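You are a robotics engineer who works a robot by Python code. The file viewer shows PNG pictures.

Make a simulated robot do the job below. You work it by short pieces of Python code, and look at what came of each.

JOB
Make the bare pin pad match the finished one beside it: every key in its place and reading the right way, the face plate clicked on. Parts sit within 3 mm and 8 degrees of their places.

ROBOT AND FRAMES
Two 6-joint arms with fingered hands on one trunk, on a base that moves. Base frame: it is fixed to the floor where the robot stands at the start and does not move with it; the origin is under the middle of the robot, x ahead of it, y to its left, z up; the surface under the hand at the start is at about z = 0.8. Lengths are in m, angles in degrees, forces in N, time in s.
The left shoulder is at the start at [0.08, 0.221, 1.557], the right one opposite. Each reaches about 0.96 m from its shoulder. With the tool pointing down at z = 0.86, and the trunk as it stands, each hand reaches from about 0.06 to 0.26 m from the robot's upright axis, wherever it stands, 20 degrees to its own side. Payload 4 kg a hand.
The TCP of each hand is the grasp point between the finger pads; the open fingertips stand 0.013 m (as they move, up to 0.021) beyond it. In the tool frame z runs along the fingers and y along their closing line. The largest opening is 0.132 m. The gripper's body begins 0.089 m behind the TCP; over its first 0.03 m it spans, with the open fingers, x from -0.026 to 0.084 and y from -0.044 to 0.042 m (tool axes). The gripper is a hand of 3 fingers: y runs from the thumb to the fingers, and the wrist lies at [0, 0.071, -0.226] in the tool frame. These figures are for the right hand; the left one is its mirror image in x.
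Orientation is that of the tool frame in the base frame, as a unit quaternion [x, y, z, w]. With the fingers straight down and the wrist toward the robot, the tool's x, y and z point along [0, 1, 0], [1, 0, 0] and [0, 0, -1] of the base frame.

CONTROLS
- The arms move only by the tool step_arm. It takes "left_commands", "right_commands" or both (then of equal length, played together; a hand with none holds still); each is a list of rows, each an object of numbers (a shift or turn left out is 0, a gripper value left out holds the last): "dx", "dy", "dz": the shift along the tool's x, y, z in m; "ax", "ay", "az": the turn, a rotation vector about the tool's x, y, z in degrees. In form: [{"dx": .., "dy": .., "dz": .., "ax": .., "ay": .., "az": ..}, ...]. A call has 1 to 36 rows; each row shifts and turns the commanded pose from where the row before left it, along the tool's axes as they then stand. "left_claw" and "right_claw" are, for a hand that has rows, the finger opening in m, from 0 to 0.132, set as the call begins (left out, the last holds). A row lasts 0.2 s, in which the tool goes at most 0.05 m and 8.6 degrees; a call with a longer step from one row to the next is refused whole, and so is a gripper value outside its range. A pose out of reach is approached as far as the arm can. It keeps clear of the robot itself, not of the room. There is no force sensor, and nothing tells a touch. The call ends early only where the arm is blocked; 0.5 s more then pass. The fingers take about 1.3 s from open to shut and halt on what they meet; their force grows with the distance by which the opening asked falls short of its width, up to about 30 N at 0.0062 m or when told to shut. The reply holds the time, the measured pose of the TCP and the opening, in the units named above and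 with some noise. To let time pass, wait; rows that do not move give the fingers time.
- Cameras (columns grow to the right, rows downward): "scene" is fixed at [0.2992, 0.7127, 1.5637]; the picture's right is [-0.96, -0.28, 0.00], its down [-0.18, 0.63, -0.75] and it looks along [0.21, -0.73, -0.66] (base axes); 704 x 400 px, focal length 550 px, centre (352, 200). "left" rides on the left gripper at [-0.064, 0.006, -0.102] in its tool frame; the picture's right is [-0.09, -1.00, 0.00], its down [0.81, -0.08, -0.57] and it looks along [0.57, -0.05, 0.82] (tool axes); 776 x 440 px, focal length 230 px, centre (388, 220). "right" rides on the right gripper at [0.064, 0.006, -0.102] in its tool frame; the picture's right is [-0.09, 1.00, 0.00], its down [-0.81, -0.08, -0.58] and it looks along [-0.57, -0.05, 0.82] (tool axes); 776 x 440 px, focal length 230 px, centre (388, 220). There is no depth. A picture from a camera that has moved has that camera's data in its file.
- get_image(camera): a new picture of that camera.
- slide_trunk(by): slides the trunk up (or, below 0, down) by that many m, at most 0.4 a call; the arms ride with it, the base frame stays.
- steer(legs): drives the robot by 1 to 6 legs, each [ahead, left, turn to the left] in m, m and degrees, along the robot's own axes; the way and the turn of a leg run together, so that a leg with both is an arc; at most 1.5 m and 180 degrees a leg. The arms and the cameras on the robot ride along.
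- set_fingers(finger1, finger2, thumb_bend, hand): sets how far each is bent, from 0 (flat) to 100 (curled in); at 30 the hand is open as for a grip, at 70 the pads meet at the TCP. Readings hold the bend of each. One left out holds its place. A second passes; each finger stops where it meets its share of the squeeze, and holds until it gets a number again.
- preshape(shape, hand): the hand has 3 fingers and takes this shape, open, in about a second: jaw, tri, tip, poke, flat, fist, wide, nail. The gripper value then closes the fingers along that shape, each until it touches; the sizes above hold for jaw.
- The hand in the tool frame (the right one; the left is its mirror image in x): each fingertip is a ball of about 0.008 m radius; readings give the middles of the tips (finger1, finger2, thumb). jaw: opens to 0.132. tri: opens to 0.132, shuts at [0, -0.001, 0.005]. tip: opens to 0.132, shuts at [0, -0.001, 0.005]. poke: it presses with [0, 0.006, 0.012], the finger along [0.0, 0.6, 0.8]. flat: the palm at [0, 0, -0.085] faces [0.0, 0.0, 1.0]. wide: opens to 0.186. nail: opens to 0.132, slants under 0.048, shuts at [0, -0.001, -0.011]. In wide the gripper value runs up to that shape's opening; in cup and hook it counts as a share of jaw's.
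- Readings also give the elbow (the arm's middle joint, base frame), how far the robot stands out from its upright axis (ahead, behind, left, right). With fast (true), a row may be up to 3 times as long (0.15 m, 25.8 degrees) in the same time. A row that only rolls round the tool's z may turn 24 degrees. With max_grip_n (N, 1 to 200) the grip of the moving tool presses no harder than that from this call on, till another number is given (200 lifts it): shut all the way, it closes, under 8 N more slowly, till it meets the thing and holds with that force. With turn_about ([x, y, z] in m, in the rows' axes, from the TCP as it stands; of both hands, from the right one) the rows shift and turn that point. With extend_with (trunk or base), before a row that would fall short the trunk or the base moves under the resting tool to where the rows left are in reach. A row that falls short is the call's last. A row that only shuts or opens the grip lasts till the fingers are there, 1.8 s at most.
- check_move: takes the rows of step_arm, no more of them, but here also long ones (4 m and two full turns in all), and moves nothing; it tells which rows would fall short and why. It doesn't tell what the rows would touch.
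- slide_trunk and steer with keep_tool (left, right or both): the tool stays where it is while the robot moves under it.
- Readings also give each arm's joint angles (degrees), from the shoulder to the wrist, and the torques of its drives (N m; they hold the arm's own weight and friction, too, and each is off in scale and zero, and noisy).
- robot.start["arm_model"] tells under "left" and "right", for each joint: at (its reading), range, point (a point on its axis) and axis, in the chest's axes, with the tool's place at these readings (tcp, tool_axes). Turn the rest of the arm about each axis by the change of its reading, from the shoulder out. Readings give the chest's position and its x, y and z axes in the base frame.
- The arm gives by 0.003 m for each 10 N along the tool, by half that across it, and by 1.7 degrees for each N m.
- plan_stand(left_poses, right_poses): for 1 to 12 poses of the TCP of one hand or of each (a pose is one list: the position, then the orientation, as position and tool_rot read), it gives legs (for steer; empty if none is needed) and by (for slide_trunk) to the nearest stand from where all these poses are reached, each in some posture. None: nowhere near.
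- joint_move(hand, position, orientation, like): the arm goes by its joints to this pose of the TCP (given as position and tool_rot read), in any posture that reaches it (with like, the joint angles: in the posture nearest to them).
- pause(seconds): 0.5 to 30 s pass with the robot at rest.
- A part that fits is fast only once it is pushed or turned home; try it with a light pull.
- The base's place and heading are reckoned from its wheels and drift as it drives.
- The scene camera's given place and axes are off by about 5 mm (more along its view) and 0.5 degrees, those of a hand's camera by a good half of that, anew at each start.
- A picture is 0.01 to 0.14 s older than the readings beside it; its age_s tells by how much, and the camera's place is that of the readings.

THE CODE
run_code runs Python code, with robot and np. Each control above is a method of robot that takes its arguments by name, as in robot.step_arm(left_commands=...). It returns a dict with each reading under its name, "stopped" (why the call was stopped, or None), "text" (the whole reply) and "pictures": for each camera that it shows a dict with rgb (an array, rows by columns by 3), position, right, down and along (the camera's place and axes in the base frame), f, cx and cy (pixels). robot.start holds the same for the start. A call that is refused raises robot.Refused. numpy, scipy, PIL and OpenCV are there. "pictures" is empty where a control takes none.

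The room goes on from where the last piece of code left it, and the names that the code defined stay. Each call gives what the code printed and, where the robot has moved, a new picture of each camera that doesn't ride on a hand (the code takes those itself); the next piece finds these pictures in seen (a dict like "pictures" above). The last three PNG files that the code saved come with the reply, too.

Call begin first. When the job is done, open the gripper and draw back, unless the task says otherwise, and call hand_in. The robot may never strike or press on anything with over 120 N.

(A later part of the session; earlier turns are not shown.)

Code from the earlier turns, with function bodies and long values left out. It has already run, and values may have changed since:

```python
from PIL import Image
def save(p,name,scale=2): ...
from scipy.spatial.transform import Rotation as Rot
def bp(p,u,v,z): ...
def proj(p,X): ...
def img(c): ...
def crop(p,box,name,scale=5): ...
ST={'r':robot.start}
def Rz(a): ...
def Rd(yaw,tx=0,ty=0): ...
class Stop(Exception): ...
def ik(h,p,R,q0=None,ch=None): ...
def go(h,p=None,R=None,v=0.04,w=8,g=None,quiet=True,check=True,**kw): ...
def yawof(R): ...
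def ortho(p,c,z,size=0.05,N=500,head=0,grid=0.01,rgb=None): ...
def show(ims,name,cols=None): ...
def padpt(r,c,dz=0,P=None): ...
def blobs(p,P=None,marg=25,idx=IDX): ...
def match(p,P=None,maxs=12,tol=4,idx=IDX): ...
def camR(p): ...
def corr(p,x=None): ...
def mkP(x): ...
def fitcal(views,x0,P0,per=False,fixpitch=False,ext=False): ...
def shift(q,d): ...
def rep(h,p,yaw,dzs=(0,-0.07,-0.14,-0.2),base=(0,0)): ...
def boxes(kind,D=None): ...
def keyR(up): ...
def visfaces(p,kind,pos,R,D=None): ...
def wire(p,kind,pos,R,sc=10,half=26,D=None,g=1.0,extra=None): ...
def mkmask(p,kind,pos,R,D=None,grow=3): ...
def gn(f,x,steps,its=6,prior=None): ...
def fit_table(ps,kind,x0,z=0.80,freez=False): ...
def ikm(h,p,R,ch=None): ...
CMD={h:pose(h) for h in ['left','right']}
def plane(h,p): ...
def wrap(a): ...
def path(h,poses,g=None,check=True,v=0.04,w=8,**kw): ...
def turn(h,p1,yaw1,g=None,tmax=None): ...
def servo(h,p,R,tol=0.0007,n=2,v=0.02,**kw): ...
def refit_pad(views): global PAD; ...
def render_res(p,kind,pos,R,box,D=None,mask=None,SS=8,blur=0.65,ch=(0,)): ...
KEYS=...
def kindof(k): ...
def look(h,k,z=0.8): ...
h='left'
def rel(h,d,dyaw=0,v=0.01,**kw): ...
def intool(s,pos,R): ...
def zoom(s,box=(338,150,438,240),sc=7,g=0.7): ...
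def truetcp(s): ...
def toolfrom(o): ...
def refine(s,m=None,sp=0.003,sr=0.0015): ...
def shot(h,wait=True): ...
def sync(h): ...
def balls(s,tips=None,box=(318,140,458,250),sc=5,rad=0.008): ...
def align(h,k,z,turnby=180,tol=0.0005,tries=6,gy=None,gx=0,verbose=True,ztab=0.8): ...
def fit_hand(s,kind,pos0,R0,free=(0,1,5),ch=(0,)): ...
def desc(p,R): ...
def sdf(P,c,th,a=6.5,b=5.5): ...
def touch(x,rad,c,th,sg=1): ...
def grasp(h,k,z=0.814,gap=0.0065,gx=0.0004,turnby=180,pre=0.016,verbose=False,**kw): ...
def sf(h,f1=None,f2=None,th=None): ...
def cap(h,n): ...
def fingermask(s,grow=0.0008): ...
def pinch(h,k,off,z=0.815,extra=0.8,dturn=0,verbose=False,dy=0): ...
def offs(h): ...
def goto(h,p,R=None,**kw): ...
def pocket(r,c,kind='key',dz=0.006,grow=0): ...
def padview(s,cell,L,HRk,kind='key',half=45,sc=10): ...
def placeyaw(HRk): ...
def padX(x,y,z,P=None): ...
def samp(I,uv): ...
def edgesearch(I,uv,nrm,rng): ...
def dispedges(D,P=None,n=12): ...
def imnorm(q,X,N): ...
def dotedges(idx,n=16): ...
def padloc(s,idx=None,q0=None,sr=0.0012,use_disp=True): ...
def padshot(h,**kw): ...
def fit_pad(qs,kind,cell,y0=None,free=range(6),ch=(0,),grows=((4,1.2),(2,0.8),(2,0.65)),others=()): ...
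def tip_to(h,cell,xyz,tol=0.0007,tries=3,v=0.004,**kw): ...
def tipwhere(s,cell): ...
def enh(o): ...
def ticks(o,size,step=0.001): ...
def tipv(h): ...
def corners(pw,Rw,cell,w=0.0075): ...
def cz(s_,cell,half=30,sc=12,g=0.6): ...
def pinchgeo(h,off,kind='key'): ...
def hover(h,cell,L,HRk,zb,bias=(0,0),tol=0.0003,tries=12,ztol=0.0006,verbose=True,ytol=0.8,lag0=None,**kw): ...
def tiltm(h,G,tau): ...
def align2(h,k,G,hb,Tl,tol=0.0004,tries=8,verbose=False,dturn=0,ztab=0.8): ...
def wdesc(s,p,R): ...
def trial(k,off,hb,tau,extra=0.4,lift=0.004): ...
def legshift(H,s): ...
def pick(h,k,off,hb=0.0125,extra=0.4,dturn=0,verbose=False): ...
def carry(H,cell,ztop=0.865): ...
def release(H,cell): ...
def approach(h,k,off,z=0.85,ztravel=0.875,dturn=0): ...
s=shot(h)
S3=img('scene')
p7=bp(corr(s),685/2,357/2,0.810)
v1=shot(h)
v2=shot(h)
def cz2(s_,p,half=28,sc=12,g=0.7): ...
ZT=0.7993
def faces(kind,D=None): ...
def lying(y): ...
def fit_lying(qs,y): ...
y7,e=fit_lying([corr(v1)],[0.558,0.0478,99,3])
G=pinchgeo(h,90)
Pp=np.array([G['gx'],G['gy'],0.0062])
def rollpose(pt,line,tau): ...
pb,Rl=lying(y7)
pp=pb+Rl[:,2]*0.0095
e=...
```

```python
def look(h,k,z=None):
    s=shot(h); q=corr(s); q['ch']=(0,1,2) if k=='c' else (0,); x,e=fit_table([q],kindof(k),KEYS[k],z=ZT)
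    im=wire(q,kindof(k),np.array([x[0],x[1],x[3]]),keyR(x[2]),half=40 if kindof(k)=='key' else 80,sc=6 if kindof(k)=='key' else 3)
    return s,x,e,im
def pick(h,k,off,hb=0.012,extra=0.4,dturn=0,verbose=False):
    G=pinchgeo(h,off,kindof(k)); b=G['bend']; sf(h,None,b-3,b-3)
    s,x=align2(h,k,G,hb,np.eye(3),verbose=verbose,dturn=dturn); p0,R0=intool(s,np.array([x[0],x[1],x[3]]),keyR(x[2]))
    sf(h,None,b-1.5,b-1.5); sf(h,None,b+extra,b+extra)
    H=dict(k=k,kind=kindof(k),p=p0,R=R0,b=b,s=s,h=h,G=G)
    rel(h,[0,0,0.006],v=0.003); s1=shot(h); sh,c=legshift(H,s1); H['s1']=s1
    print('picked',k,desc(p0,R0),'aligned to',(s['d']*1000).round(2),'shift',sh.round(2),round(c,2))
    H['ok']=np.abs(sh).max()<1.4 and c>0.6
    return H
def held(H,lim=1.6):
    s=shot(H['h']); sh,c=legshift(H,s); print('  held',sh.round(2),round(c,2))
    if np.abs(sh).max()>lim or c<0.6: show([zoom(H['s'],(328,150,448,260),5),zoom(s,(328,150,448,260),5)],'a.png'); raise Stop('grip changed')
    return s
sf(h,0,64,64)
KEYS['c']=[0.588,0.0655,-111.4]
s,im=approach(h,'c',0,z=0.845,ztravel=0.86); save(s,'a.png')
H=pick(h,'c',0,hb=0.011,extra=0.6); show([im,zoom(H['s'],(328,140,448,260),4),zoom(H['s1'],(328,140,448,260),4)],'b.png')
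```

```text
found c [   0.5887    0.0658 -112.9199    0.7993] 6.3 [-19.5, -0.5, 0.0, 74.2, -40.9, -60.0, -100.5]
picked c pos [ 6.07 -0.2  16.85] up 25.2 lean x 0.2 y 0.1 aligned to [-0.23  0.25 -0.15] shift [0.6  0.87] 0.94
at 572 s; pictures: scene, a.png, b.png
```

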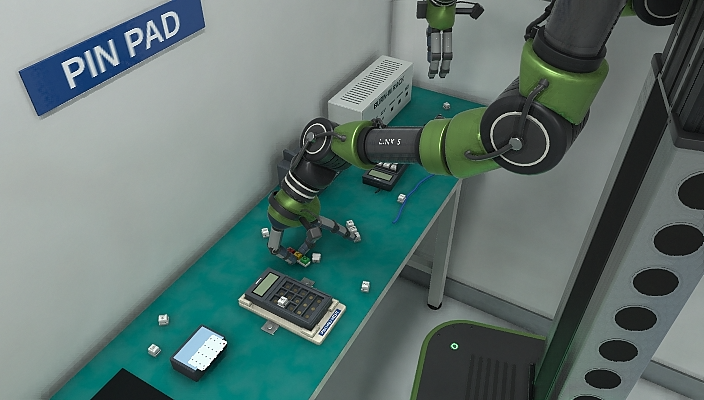

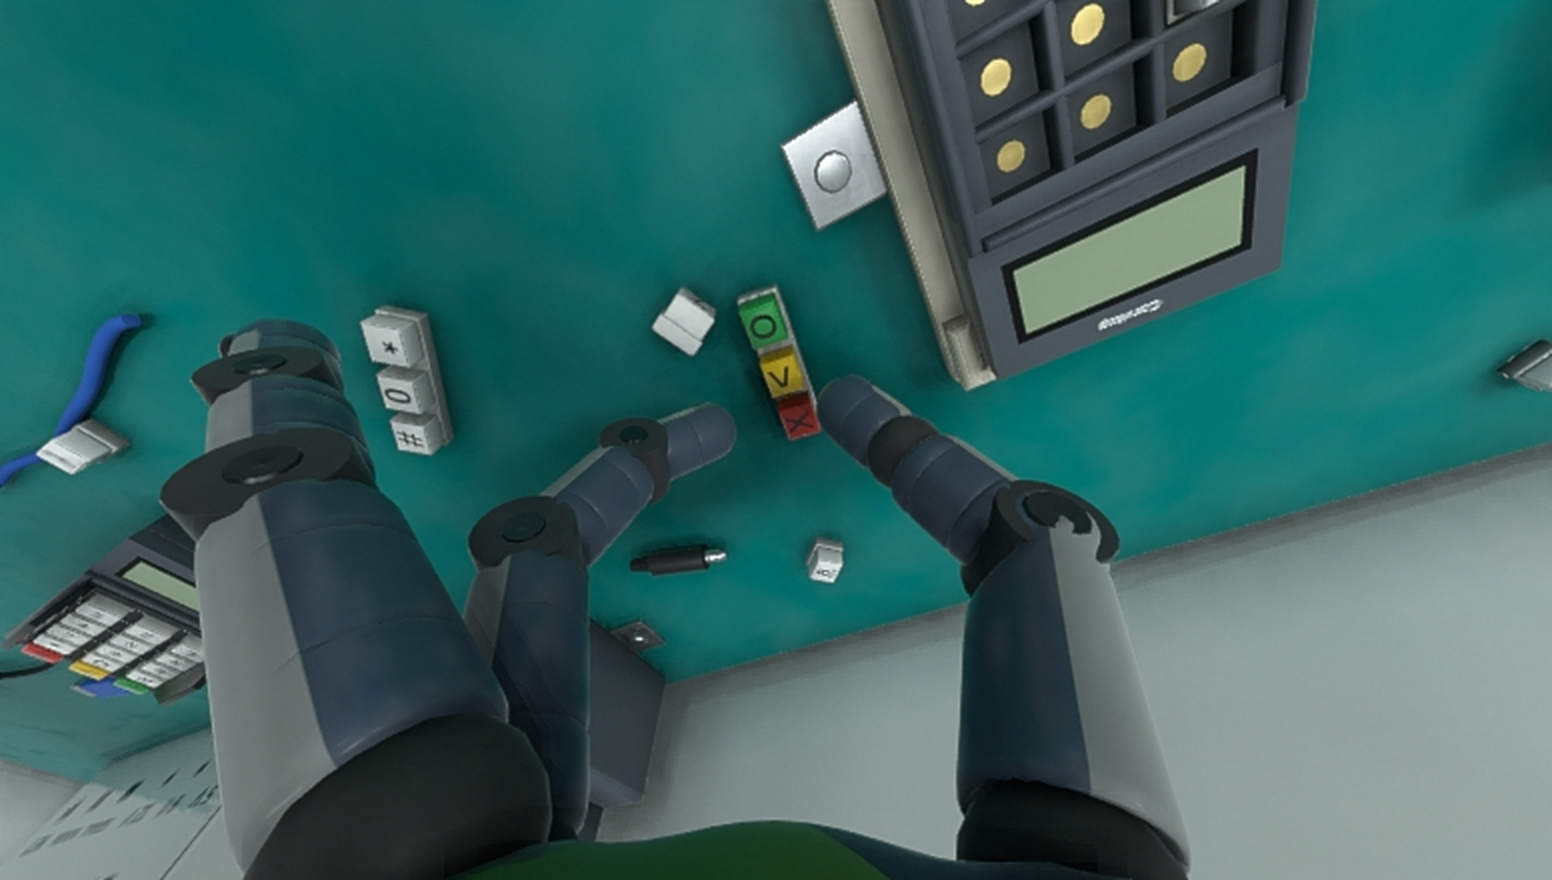

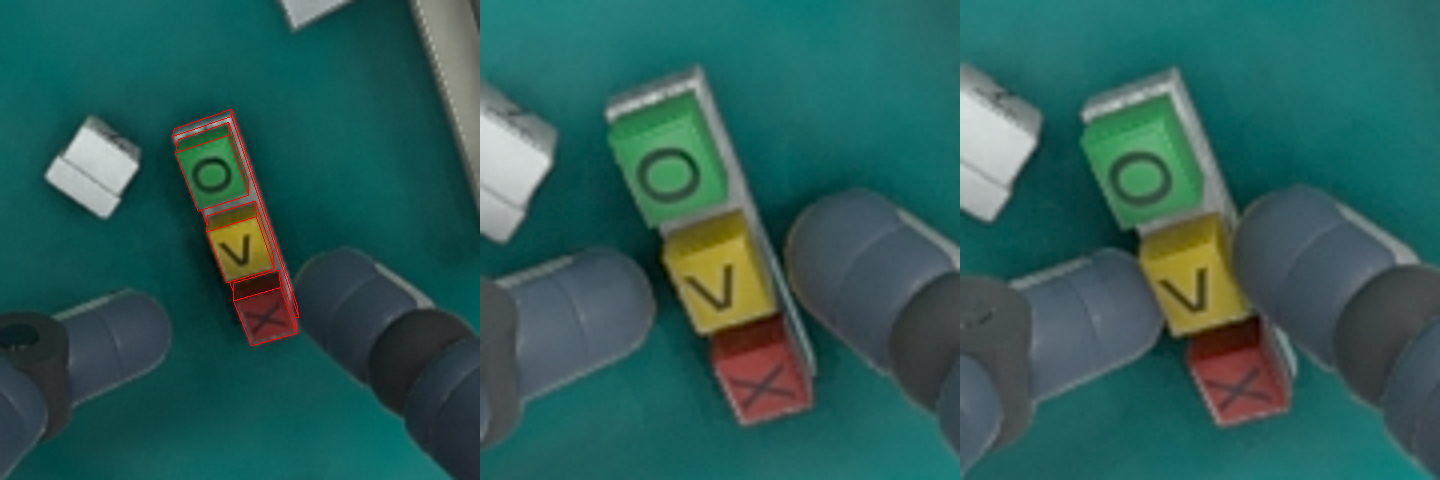

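```python
def setdown(H,xy,up,ztop=0.862):
    h=H['h']; p=CMD[h][0]; go(h,[p[0],p[1],max(p[2],ztop)],v=0.012); held(H)
    yw=wrap(up-yawof(Rd(0)@H['R'])); pt=np.r_[xy,ZT]-Rd(yw)@H['p']; z0=pt[2]; pt[2]=ztop
    turn(h,pt,yw); held(H); pt[2]=z0+0.008; go(h,pt,v=0.012); s=shot(h); rel(h,[0,0,z0+0.001-s['tcp'][2]],v=0.003); s=shot(h)
    sf(h,None,H['b']-1.5,H['b']-1.5); sf(h,None,H['b']-3,H['b']-3); rel(h,[0,0,0.012],v=0.006)
    pw=s['tcp']+s['R']@H['p']; KEYS[H['k']]=[pw[0],pw[1],up]; s,x,e,im=look(h,H['k']); print('set down',H['k'],x.round(4),round(e,1)); KEYS[H['k']]=list(x[:3]); return im
im=setdown(H,(0.545,0.335),-14.3); show([im],'a.png')
```

```text
held [0.6  0.87] 0.93
  held [0.53 0.82] 0.92
set down c [  0.5471   0.3352 -15.1239   0.7993] 7.3
at 585 s; pictures: scene, a.png
```

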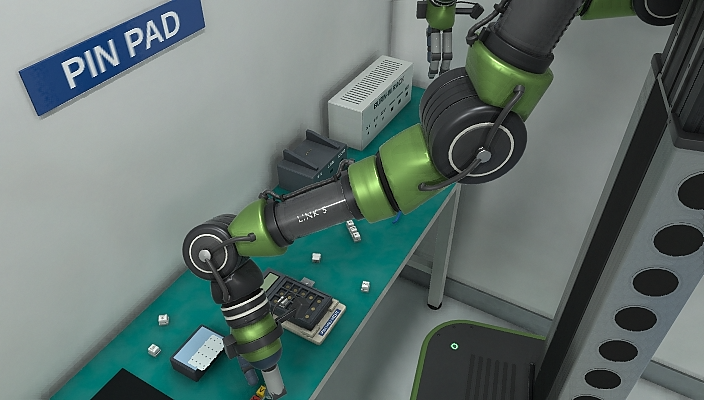

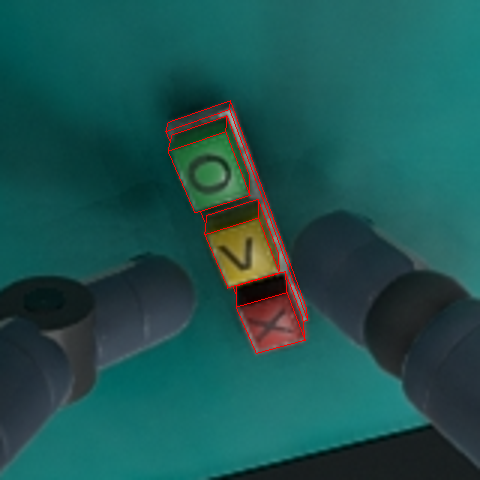

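```python
G=pinchgeo(h,90); b7=G['bend']
rel(h,[0,0,0.05],v=0.02); sf(h,0,b7-3,b7-3)
turn(h,[0.55,0.20,0.88],60); turn(h,[0.555,0.07,0.87],150)
pb,Rl=lying(y7); pp=pb+Rl[:,2]*0.0095; pp[2]=0.84
go(h,*rollpose(pp,y7[2]+90,-15)); s=shot(h); y7,e=fit_lying([corr(s)],y7); print(y7,e,s['q'])
ims=[wire(corr(s),'key',*lying(y7),half=40,sc=7,g=0.7)]
pb,Rl=lying(y7); pp=pb+Rl[:,2]*0.0095; pp[2]=0.8235
p,R=rollpose(pp,y7[2]+90,-15); rel(h,p-s['tcp']); s=shot(h); y7,e=fit_lying([corr(s)],y7); print(y7,e)
ims.append(wire(corr(s),'key',*lying(y7),half=40,sc=7,g=0.7)); show(ims,'b.png'); save(s,'a.png')
```

```text
left at [0.557  0.0606 0.8473] err mm [-0.8 -3.7  2.9] deg [-0.36 -0.1  -0.34] q [-0.8, -10.7, 0.0, 81.7, 38.6, -32.2, 146.6] gap 0.1094
[  0.5573   0.047  100.2317   9.5004] 5.0781294420736005 [-0.8, -10.7, 0.0, 81.7, 38.6, -32.2, 146.5]
[  0.5576   0.0469 100.3917   7.1822] 4.651512759140617
at 598 s; pictures: scene, b.png, a.png
```

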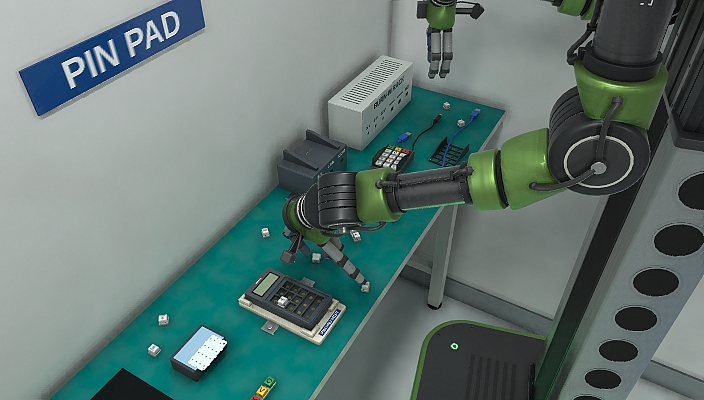

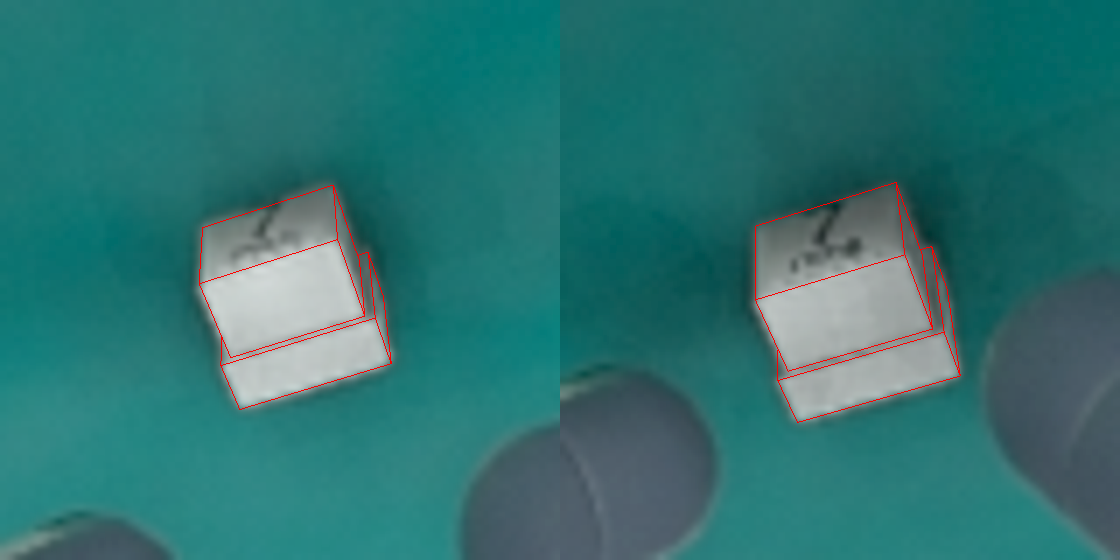

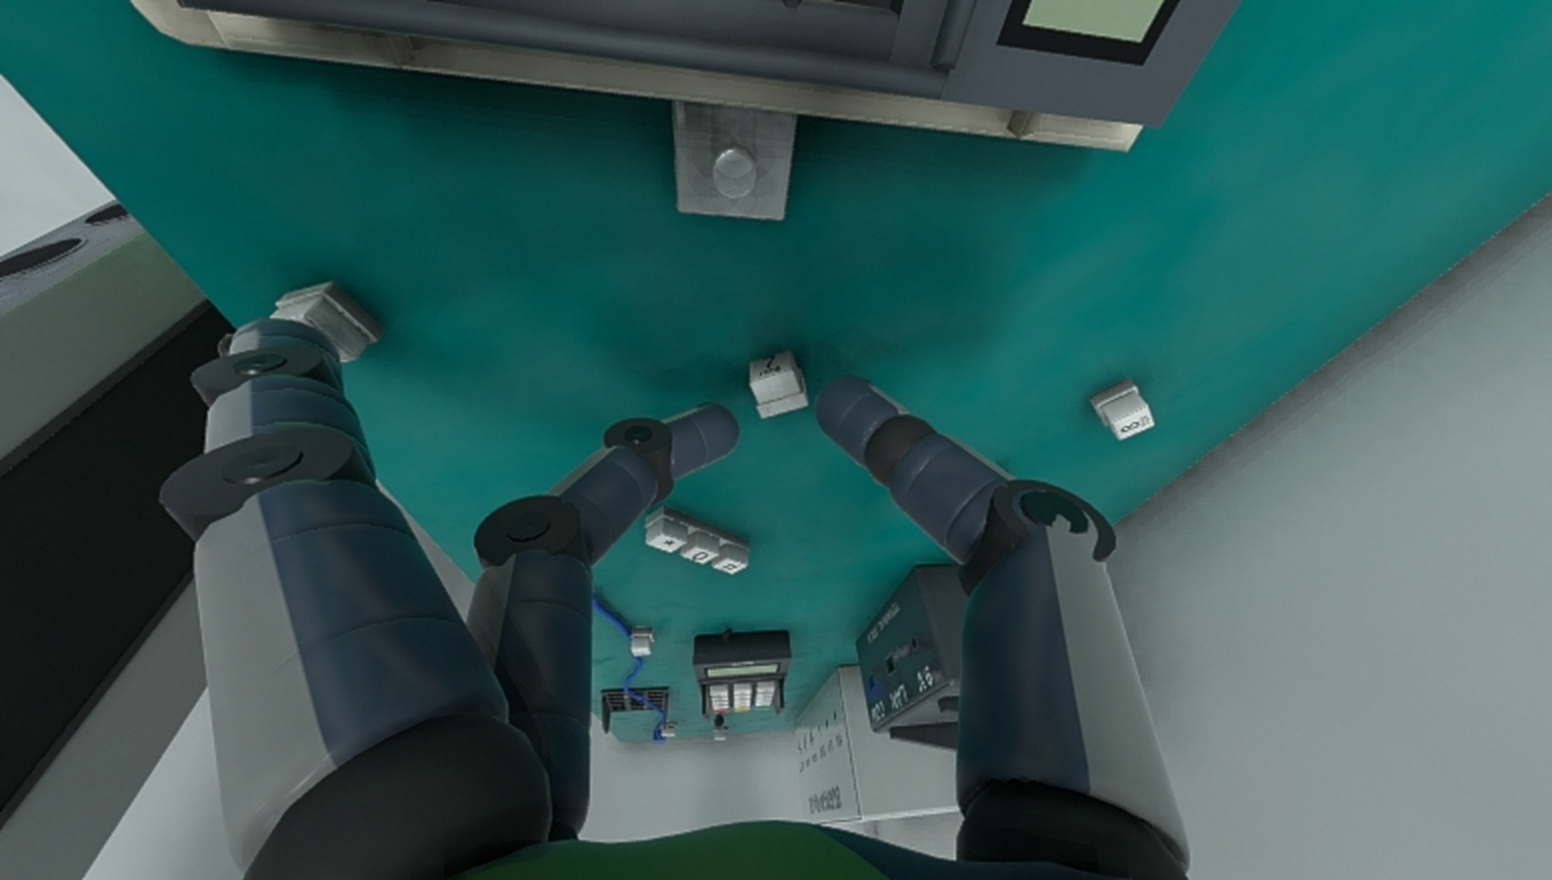

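```python
pb,Rl=lying(y7); pp=pb+Rl[:,2]*0.0092; pp[2]=0.8092
p,R=rollpose(pp,y7[2]+90,-15); D=p-s['tcp']; print(D*1000)
rel(h,[0,0,0.015]); sf(h,95); sf(h,95); r=sf(h,95); print(r['left_fingertips'])
rel(h,[D[0],D[1],-0.015]); rel(h,[0,0,D[2]],v=0.004); s=shot(h); print((p-s['tcp'])*1000)
sf(h,None,b7-1.5,b7-1.5); r=sf(h,None,b7+0.6,b7+0.6); print(np.array(r['left_fingertips'])*1000); sA=shot(h)
rel(h,[0,0,0.018],v=0.004); sf(h,0); sf(h,0); sB=shot(h); print(sB['tips']*1000)
show([zoom(x_,(338,150,438,250),5) for x_ in (s,sA,sB)],'a.png')
```

```text
[  0.9327  -0.8926 -13.8494]
[[-0.0125, 0.0756, 0.0054], [0.0122, 0.0164, 0.0057], [-0.0004, -0.0192, 0.0053]]
left at [0.5591 0.0614 0.8274] err mm [ 1.  -3.9  0.8] deg [-0.36 -0.1  -0.34] q [-0.6, -9.0, 0.0, 76.5, 42.6, -29.6, 141.8] gap 0.0722
left at [0.5627 0.0642 0.8215] err mm [ 4.6 -1.1  8.7] deg [0.76 2.13 0.73] q [-0.9, -7.1, 0.0, 74.4, 37.4, -30.2, 147.2] gap 0.0732
[-3.8998 -1.2404 -5.7603]
[[-12.3  69.5   7.8]
 [ 12.6  10.8   5.3]
 [ -0.7 -13.6   5. ]]
left at [0.5588 0.0623 0.8313] err mm [ 0.7 -3.   0.5] deg [-0.35  0.08 -0.2 ] q [-0.6, -9.4, 0.0, 77.7, 41.2, -30.4, 143.3] gap 0.0675
[[-12.3  84.5   1.8]
 [ 12.6  10.8   5.3]
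 [ -0.7 -13.6   5. ]]
at 614 s; pictures: scene, a.png
```

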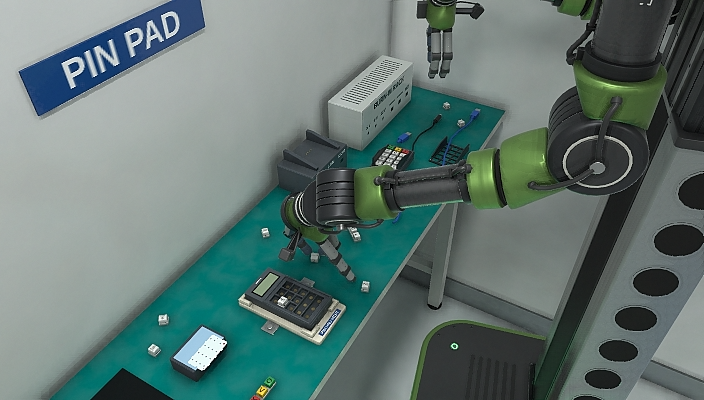

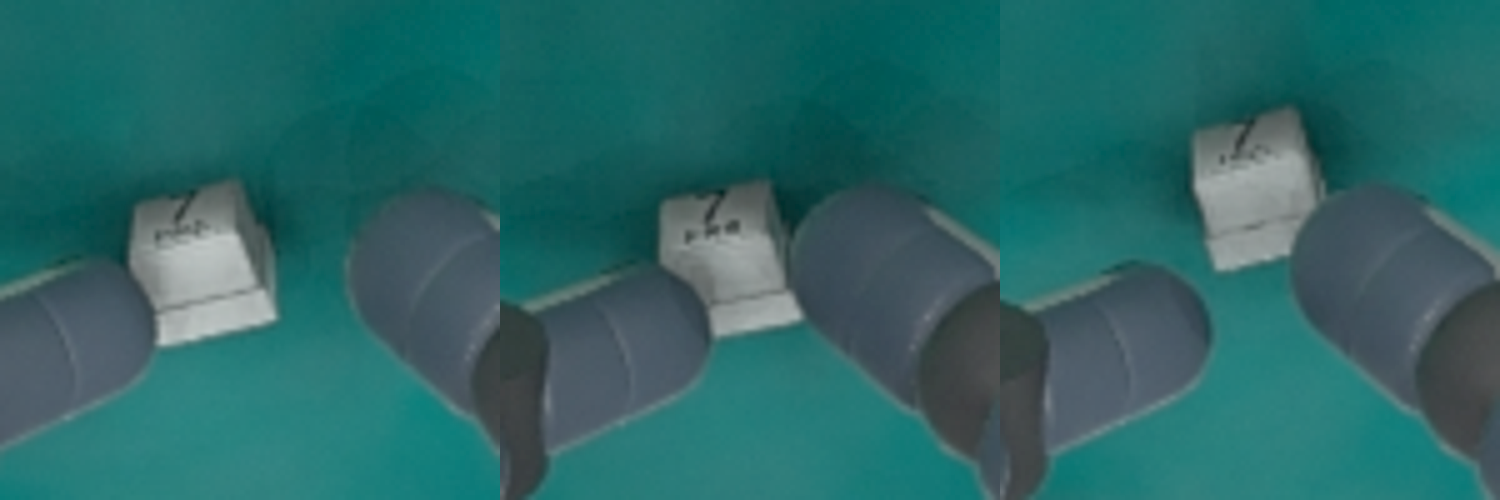

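```python
def sfw(h,f1=None,f2=None,th=None,n=14):
    for i in range(n):
        r=sf(h,f1,f2,th); bb=r[h+'_bend']
        if all(t is None or abs(t-v_)<=2.5 for t,v_ in zip((f1,f2,th),bb)): return r
    raise Stop('fingers %s'%bb)
sfw(h,0,b7-3,b7-3); s=shot(h); y7,e=fit_lying([corr(s)],y7+[0.002,0,0,0]); print(y7,e)
ims=[wire(corr(s),'key',*lying(y7),half=40,sc=6,g=0.7)]
for i in range(2):
    pb,Rl=lying(y7); pp=pb+Rl[:,2]*0.0092; pp[2]=0.8235
    p,R=rollpose(pp,y7[2]+90,-15); go(h,CMD[h][0]+p-s['tcp'],R,v=0.01); s=shot(h); y7,e=fit_lying([corr(s)],y7); print(y7,e)
pb,Rl=lying(y7); pp=pb+Rl[:,2]*0.0092; pp[2]=0.8092
p,R=rollpose(pp,y7[2]+90,-15); D=p-s['tcp']; print(D*1000)
rel(h,[0,0,0.015]); r=sfw(h,97); print(r['left_fingertips'],r['left_bend'])
rel(h,[D[0],D[1],-0.015]); rel(h,[0,0,D[2]],v=0.004); s=shot(h); print((p-s['tcp'])*1000)
assert np.abs(p-s['tcp']).max()<0.0016
sf(h,None,b7-1.5,b7-1.5); r=sf(h,None,b7+0.6,b7+0.6); print(np.array(r['left_fingertips'])*1000); sA=shot(h)
rel(h,[0,0,0.012],v=0.004); sB=shot(h)
show(ims+[zoom(x_,(338,150,438,250),5) for x_ in (s,sA,sB)],'a.png',2)
crop(img('scene'),(280,220,360,290),'b.png',10)
```

```text
Traceback (most recent call last):
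  File "code77", line 7, in <module>
    sfw(h,0,b7-3,b7-3); s=shot(h); y7,e=fit_lying([corr(s)],y7+[0.002,0,0,0]); print(y7,e)
    ~~~^^^^^^^^^^^^^^^
  File "code77", line 6, in sfw
    raise Stop('fingers %s'%bb)
Stop: fingers [4.0, 64.0, 65.0]
at 630 s; pictures: scene
```

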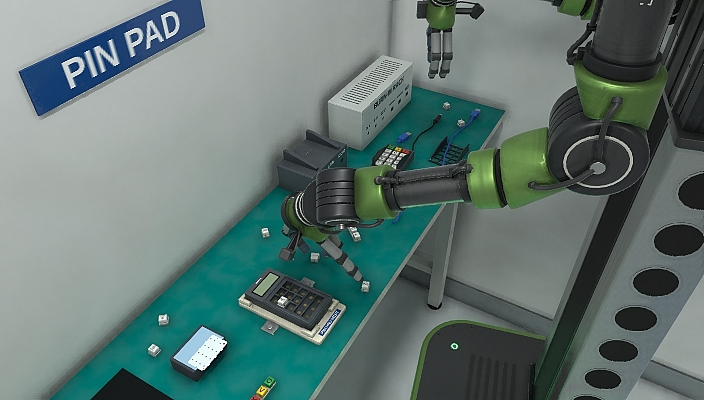

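```python
def fingers(h,f1=None,f2=None,th=None):
    cap(h,200); r=sfw(h,f1,f2,th,5); sf(h,f1,f2,th); cap(h,2); return ST['r']
fingers(h,0,b7-3,b7-3); s=shot(h); y7,e=fit_lying([corr(s)],y7+[0.002,0,0,0]); print(y7,e)
ims=[wire(corr(s),'key',*lying(y7),half=40,sc=6,g=0.7)]
for i in range(2):
    pb,Rl=lying(y7); pp=pb+Rl[:,2]*0.0092; pp[2]=0.8255
    p,R=rollpose(pp,y7[2]+90,-15); go(h,CMD[h][0]+p-s['tcp'],R,v=0.01); s=shot(h); y7,e=fit_lying([corr(s)],y7); print(y7,e)
pb,Rl=lying(y7); pp=pb+Rl[:,2]*0.0092; pp[2]=0.8092
p,R=rollpose(pp,y7[2]+90,-15); D=p-s['tcp']; print(D*1000)
rel(h,[0,0,0.015]); r=fingers(h,97); print(r['left_fingertips'],r['left_bend'])
rel(h,[D[0],D[1],-0.015]); rel(h,[0,0,D[2]],v=0.004); s=shot(h); print((p-s['tcp'])*1000)
assert np.abs(p-s['tcp']).max()<0.0016
sf(h,None,b7-1.5,b7-1.5); r=sf(h,None,b7+0.6,b7+0.6); print(np.array(r['left_fingertips'])*1000); sA=shot(h)
rel(h,[0,0,0.012],v=0.004); sB=shot(h)
show(ims+[zoom(x_,(338,150,438,250),5) for x_ in (s,sA,sB)],'a.png',2)
crop(img('scene'),(280,220,360,290),'b.png',10)
```

```text
[ 0.5613  0.0443 97.0019  7.9135] 5.327235071827757
[ 0.5608  0.0445 96.9934  6.9569] 5.671135465394447
[ 0.5608  0.0449 97.4886  8.1503] 5.105904604548409
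[  0.0709   0.3578 -16.1897]
[[-0.0117, -0.021, -0.0386], [0.0115, 0.0182, 0.0056], [0.0002, -0.0192, 0.0039]] [97.0, 64.0, 64.0]
[-0.1893 -0.1044 -0.5108]
[[-11.7 -21.  -38.6]
 [ 12.1  16.7   3.8]
 [  0.2 -16.3   4.3]]
at 648 s; pictures: scene, a.png, b.png
```

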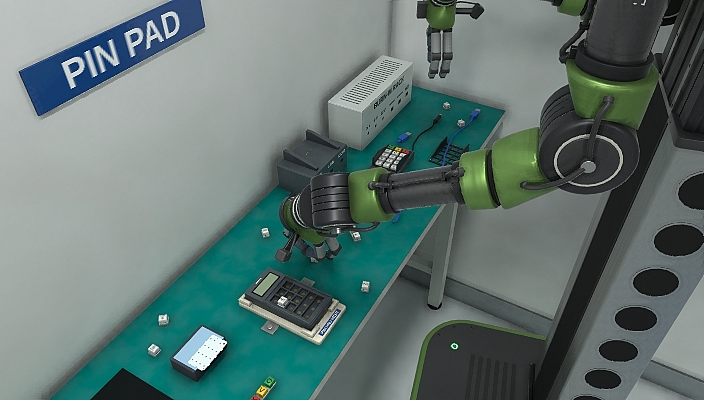

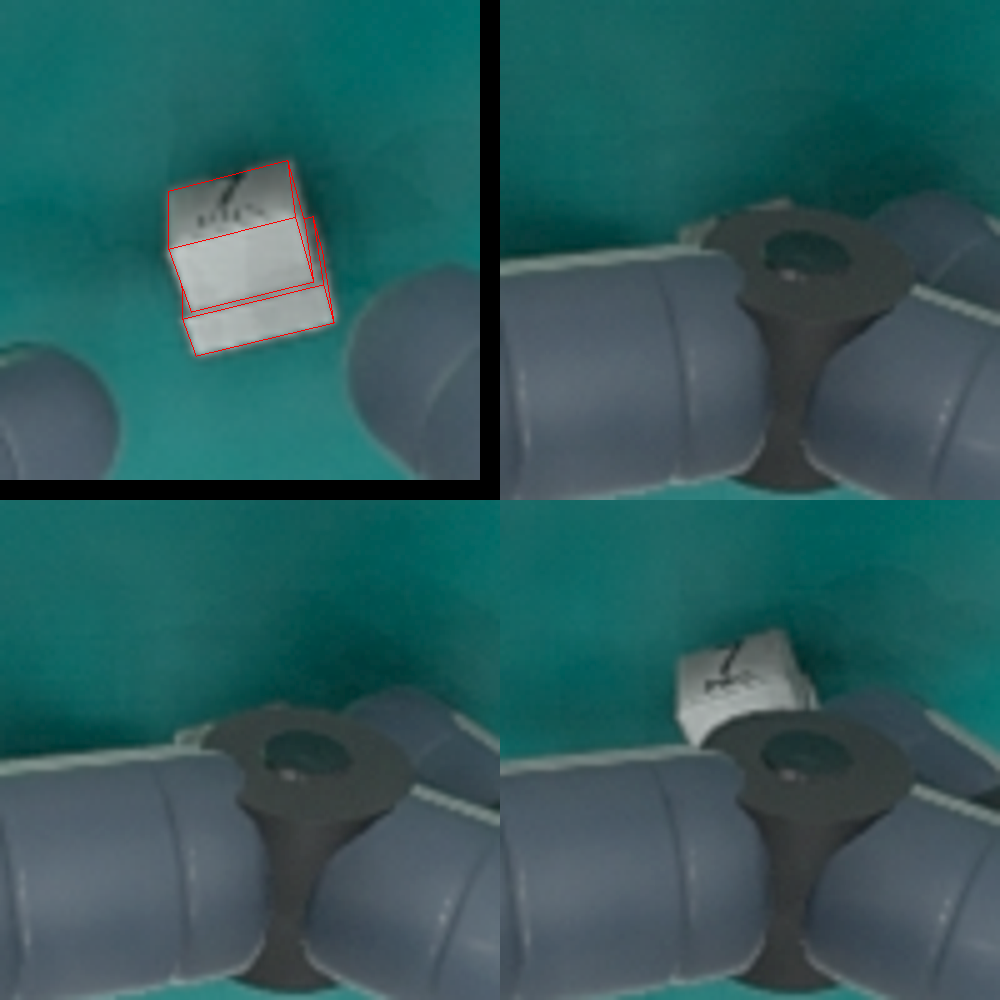

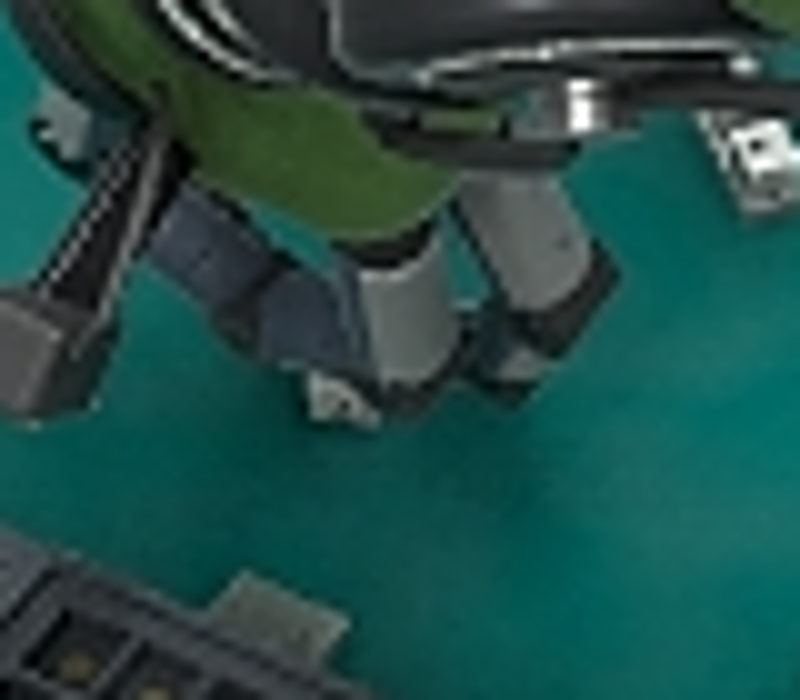

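```python
print(np.array(ST['r']['left_fingertips'])*1000,ST['r']['left_bend'])
rel(h,[0,0,0.006])
for bb in (b7+0.6,b7+0.6,b7-3,b7-3,b7-1.5,b7+0.6,b7+0.6,b7-3):
    r=sf(h,None,bb,bb); print(round(bb,1),(np.array(r['left_fingertips'])*1000).round(1).tolist(),r['left_bend'])
```

```text
[[-11.7 -21.  -38.6]
 [ 12.1  16.7   3.8]
 [  0.1 -12.1   3.5]] [97.0, 64.0, 67.0]
68.1 [[-11.7, -21.0, -38.6], [12.1, 14.5, 4.7], [0.1, -12.1, 3.5]] [97.0, 66.0, 67.0]
68.1 [[-11.7, -21.0, -38.6], [12.0, 11.9, 4.7], [0.1, -12.1, 3.5]] [97.0, 68.0, 67.0]
64.5 [[-11.7, -21.0, -38.6], [10.9, 15.4, 4.6], [0.9, -18.7, 3.7]] [97.0, 66.0, 64.0]
64.5 [[-11.7, -21.0, -38.6], [12.0, 17.8, 5.5], [-0.2, -19.3, 4.3]] [97.0, 64.0, 64.0]
66.0 [[-11.7, -21.0, -38.6], [12.1, 15.6, 4.6], [0.4, -15.9, 3.7]] [97.0, 66.0, 65.0]
68.1 [[-11.7, -21.0, -38.6], [11.5, 12.1, 5.7], [0.1, -12.6, 4.8]] [97.0, 68.0, 67.0]
68.1 [[-11.7, -21.0, -38.6], [12.0, 11.1, 5.4], [0.1, -12.6, 4.8]] [97.0, 68.0, 67.0]
64.5 [[-11.7, -21.0, -38.6], [12.0, 14.4, 5.7], [0.1, -17.4, 3.9]] [97.0, 66.0, 64.0]
at 660 s; pictures: scene
```

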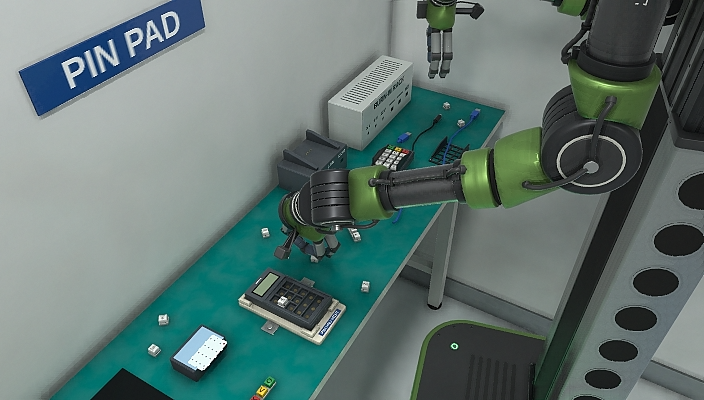

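```python
sf(h,None,b7-3,b7-3); sf(h,None,b7-3,b7-3)
s=shot(h); y7b,e=fit_lying([corr(s)],y7); print(y7,y7b,e)
pb,Rl=lying(y7); pp=pb+Rl[:,2]*0.0088; pp[2]=0.8104
p,R=rollpose(pp,y7[2]+90,-15); D=p-s['tcp']; print(D*1000)
rel(h,D,v=0.005); s=shot(h); print((p-s['tcp'])*1000)
assert np.abs(p-s['tcp']).max()<0.0016
sf(h,None,b7-1.5,b7-1.5); sf(h,None,b7+0.6,b7+0.6); r=sf(h,None,b7+0.6,b7+0.6); print(np.array(r['left_fingertips'])*1000); sA=shot(h)
rel(h,[0,0,0.012],v=0.004); sB=shot(h)
show([zoom(x_,(338,150,438,250),5) for x_ in (s,sA,sB)],'a.png')
crop(img('scene'),(280,220,360,290),'b.png',10)
```

```text
[ 0.5608  0.0449 97.4886  8.1503] [ 0.5603  0.0457 96.1162  7.7834] 10.413587986929194
[  0.1026  -0.2772 -16.0606]
left at [0.5605 0.0592 0.8154] err mm [-0.3 -3.7  2. ] deg [-0.31  0.07 -0.17] q [-0.2, -6.9, 0.0, 72.0, 47.6, -30.6, 134.2] gap 0.0289
[ 0.6493  0.8993 -0.0277]
[[-11.7 -21.  -38.6]
 [ 12.   14.7   4.8]
 [  0.1 -13.2   4. ]]
at 669 s; pictures: scene, a.png, b.png
```

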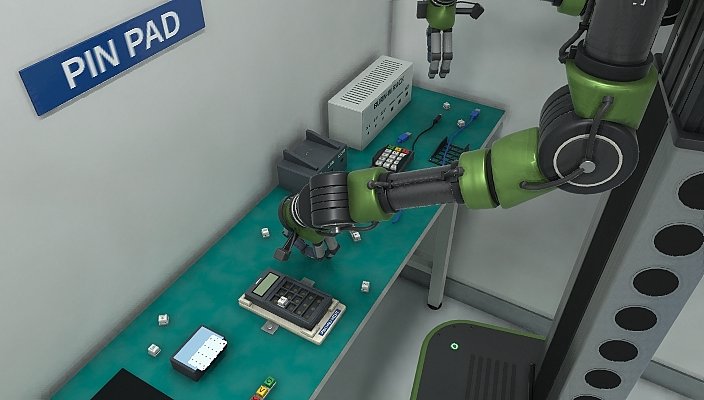

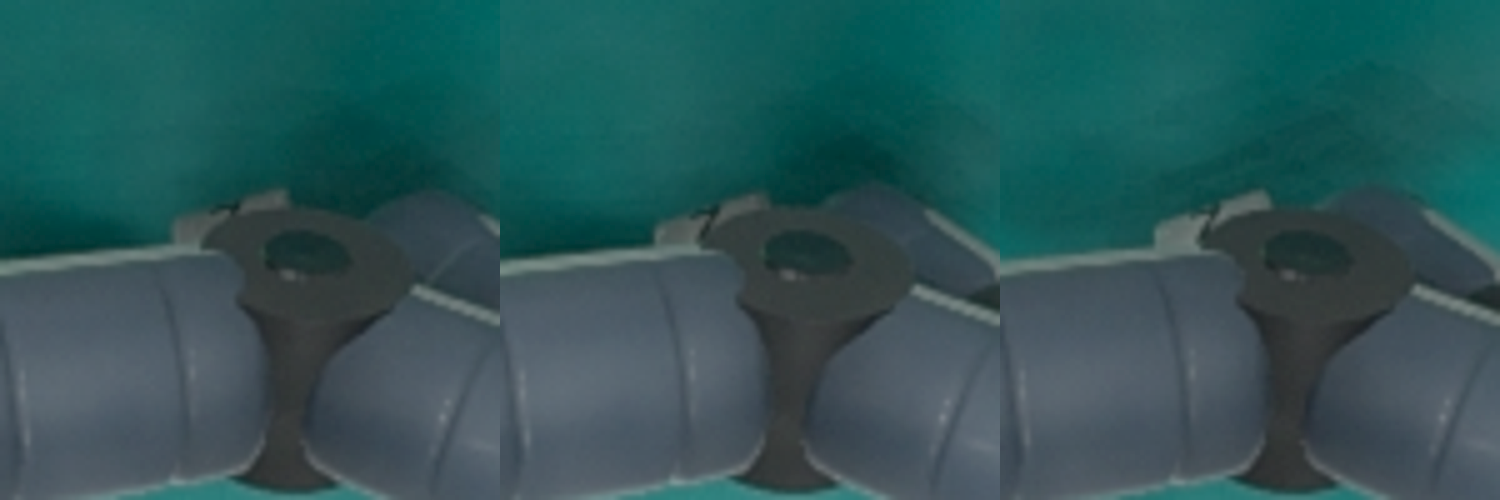

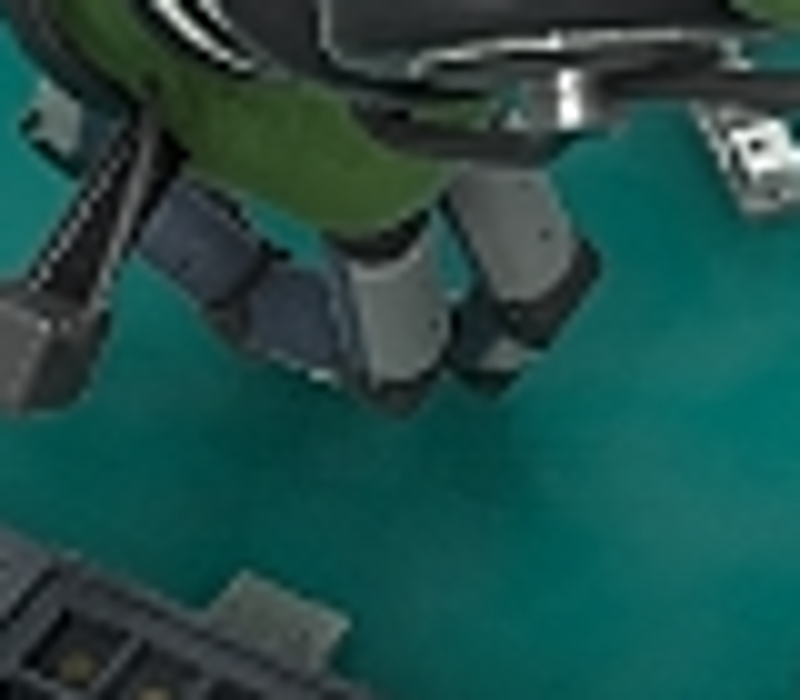

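```python
line0=y7[2]+90; off_=offs(h)
for tau in (50,55,58):
    p,R=rollpose([0.56,0.05,0.813],140,tau); q,e,m=ik(h,p,R,[0,0,0,80,30,-50,60]); print(tau,q.round(0),m.round(0),'knuckle',(p+R@[0,-0.045,-0.026]).round(3),'thumb base',(p+R@[0,-0.03,-0.09]).round(3),'body',(p+R@[0,0,-0.12]).round(3))
poses=[]
for u in np.linspace(0.1,1,12):
    p,R=rollpose([0.56,0.052,0.8225+0.008*min(1,u*3)],line0+(135-line0)*min(1,u*1.5),-15+70*u); poses.append((p-off_,R))
path(h,poses,w=6); s1=shot(h); print(s1['q'],(s1['tcp']+s1['R']@Pp))
show([zoom(s1,(338,150,438,250),5)],'a.png'); crop(img('scene'),(270,200,370,290),'b.png',9)
```

```text
50 [-38.  -5.   0.  63. -57. -28. 182.] -10.0 knuckle [ 0.573 -0.003  0.825] thumb base [ 0.533 -0.029  0.87 ] body [ 0.502 -0.023  0.899]
55 [-41.  -3.   0.  58. 112.  32.  13.] 52.0 knuckle [ 0.572 -0.004  0.822] thumb base [ 0.53  -0.032  0.863] body [ 0.498 -0.028  0.89 ]
58 [-43.  -2.   0.  54. 106.  34.  18.] 52.0 knuckle [ 0.572 -0.004  0.82 ] thumb base [ 0.528 -0.034  0.859] body [ 0.495 -0.031  0.885]
Traceback (most recent call last):
  File "code81", line 8, in <module>
    path(h,poses,w=6); s1=shot(h); print(s1['q'],(s1['tcp']+s1['R']@Pp))
    ~~~~^^^^^^^^^^^^^
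  File "code24", line 16, in path
    raise Stop('CHECK '+c['text'])
Stop: CHECK left hand would fall short: row 20 (row 20: joint 6 at its end (1 is at the shoulder); short by 0.002 m and 3.0 degrees; another posture of the arm reaches the last pose; with extend_with the robot looks for a place from which the rows are in reach)
left fingertips at the last pose, as now bent (base frame): [[0.556, 0.011, 0.863], [0.549, 0.064, 0.831], [0.569, 0.042, 0.832]]
at 669 s; pictures: scene
```

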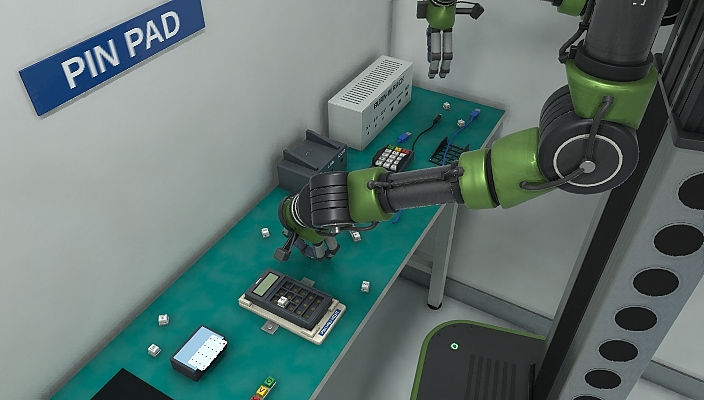

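```python
def simpath(h,poses):
    q=np.array(ST['r'][h+'_joint angles']); out=[]
    for p,R in poses:
        q,e,m=ik(h,p,R,q); out.append(np.r_[q,m if e<1e-3 else -99])
    return np.array(out)
for line1 in (110,90,75):
    poses=[rollpose([0.56,0.052,0.83],line0+(line1-line0)*u,-15+10*u) for u in np.linspace(0.1,1,12)]+[rollpose([0.56,0.052,0.83],line1,-5+62*u) for u in np.linspace(0.1,1,10)]+[rollpose([0.56,0.052,0.813],line1,57)]
    o=simpath(h,poses); p,R=poses[-1]; print(line1,'margin',o[:,7].min().round(0),'j6 max',o[:,5].max().round(0),o[-1].round(0),'knuckle',(p+R@[0,-0.045,-0.026]).round(3),'body',(p+R@[0,0,-0.12]).round(3),'wrist',(p+R@[0,0.071,-0.226]).round(3),'pip2',(p+R@[0.012,0.05,-0.025]).round(3))
```

```text
110 margin 35.0 j6 max -3.0 [-27. -13.   0.  66.  52.  -3.  43.  53.] knuckle [ 0.543 -0.001  0.821] body [0.464 0.015 0.887] wrist [0.373 0.051 0.968] pip2 [0.527 0.091 0.842]
90 margin 26.0 j6 max -33.0 [ -8. -14.   0.  67.  74. -33.  -4.  52.] knuckle [0.526 0.008 0.821] body [0.457 0.05  0.887] wrist [0.384 0.115 0.968] pip2 [0.542 0.1   0.842]
75 margin 20.0 j6 max -41.0 [  5. -12.   0.  64.  65. -53. -14.  54.] knuckle [0.516 0.018 0.821] body [0.46  0.076 0.887] wrist [0.406 0.158 0.968] pip2 [0.555 0.103 0.842]
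at 669 s; pictures: none, as the robot has not moved
```

```python
line1=75
poses=[rollpose([0.56,0.052,0.83],line0+(line1-line0)*u,-15+10*u) for u in np.linspace(0.08,1,18)]+[rollpose([0.56,0.052,0.83],line1,-5+62*u) for u in np.linspace(0.1,1,11)]
path(h,[(p-off_,R) for p,R in poses],w=7); s1=shot(h); print(s1['q'],(s1['tcp']+s1['R']@Pp))
rel(h,[0,0,0.818-(s1['tcp']+s1['R']@Pp)[2]],v=0.004); s1=shot(h)
rel(h,[0,0,0.8135-(s1['tcp']+s1['R']@Pp)[2]],v=0.002); s2=shot(h); print(s2['tcp']+s2['R']@Pp,s2['tips']*1000)
S4=img('scene')
sf(h,None,b7-1.5,b7-1.5); sf(h,None,b7-4,b7-4); sf(h,None,b7-4,b7-4)
rel(h,[0,0,0.03],v=0.006); p,R=rollpose([0.56,0.052,0.85],line1,0); go(h,p-off_,R); fingers(h,0,b7-3,b7-3)
s3=shot(h); show([zoom(s1,(338,150,438,250),5),zoom(s2,(338,150,438,250),5),zoom(s3,(338,130,438,230),5)],'a.png')
```

```text
[5.4, -14.1, 0.0, 70.2, 62.8, -55.3, -11.0] [0.5596 0.0521 0.8299]
[0.5601 0.0525 0.8136] [[-11.7 -21.  -38.6]
 [ 12.4  14.9   6.9]
 [ -0.5 -12.    4.1]]
at 692 s; pictures: scene, a.png
```

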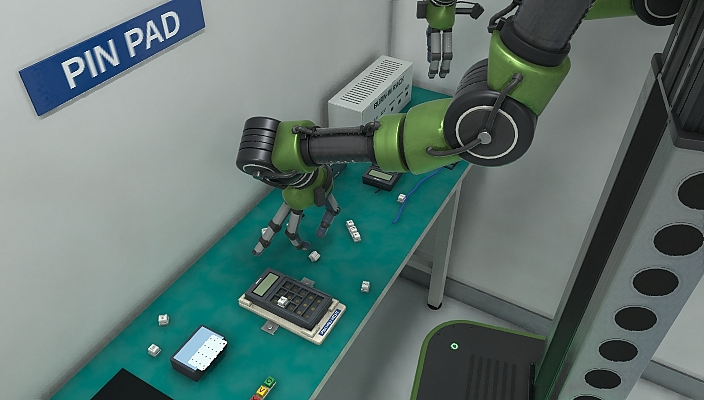

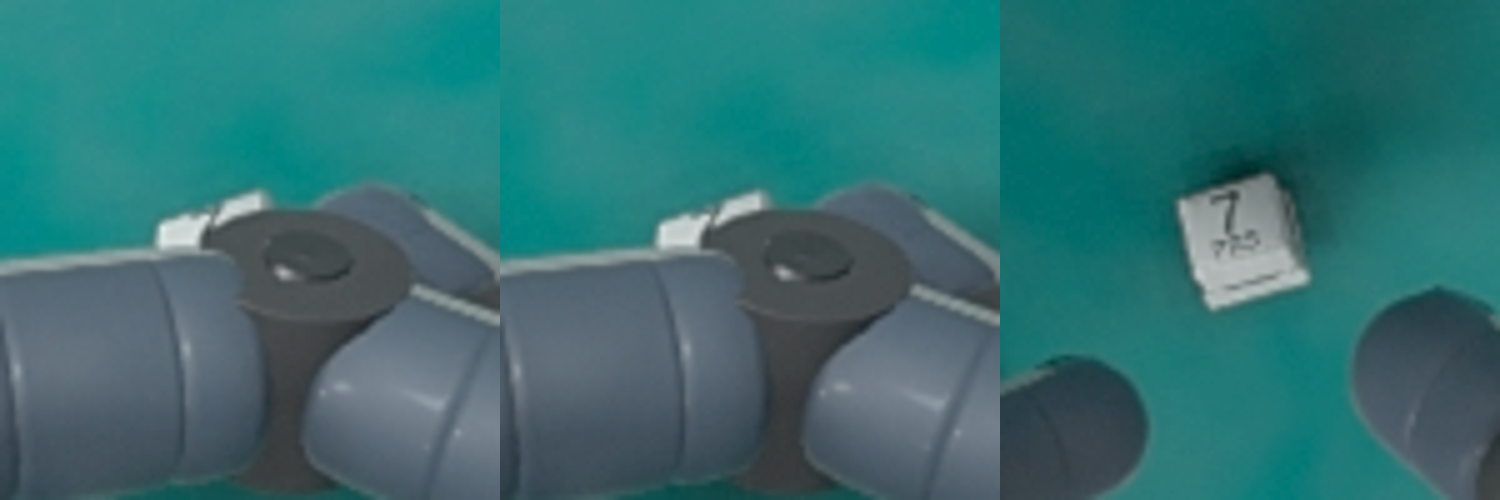

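```python
robot.pause(seconds=3); s4=shot(h); S5=img('scene')
show([zoom(s3,(348,140,428,220),7),zoom(s4,(348,140,428,220),7),np.array(Image.fromarray(S5['rgb']).crop((294,236,334,276)).resize((560,560),Image.BICUBIC))],'a.png')
```

```text
at 696 s; pictures: scene, a.png
```

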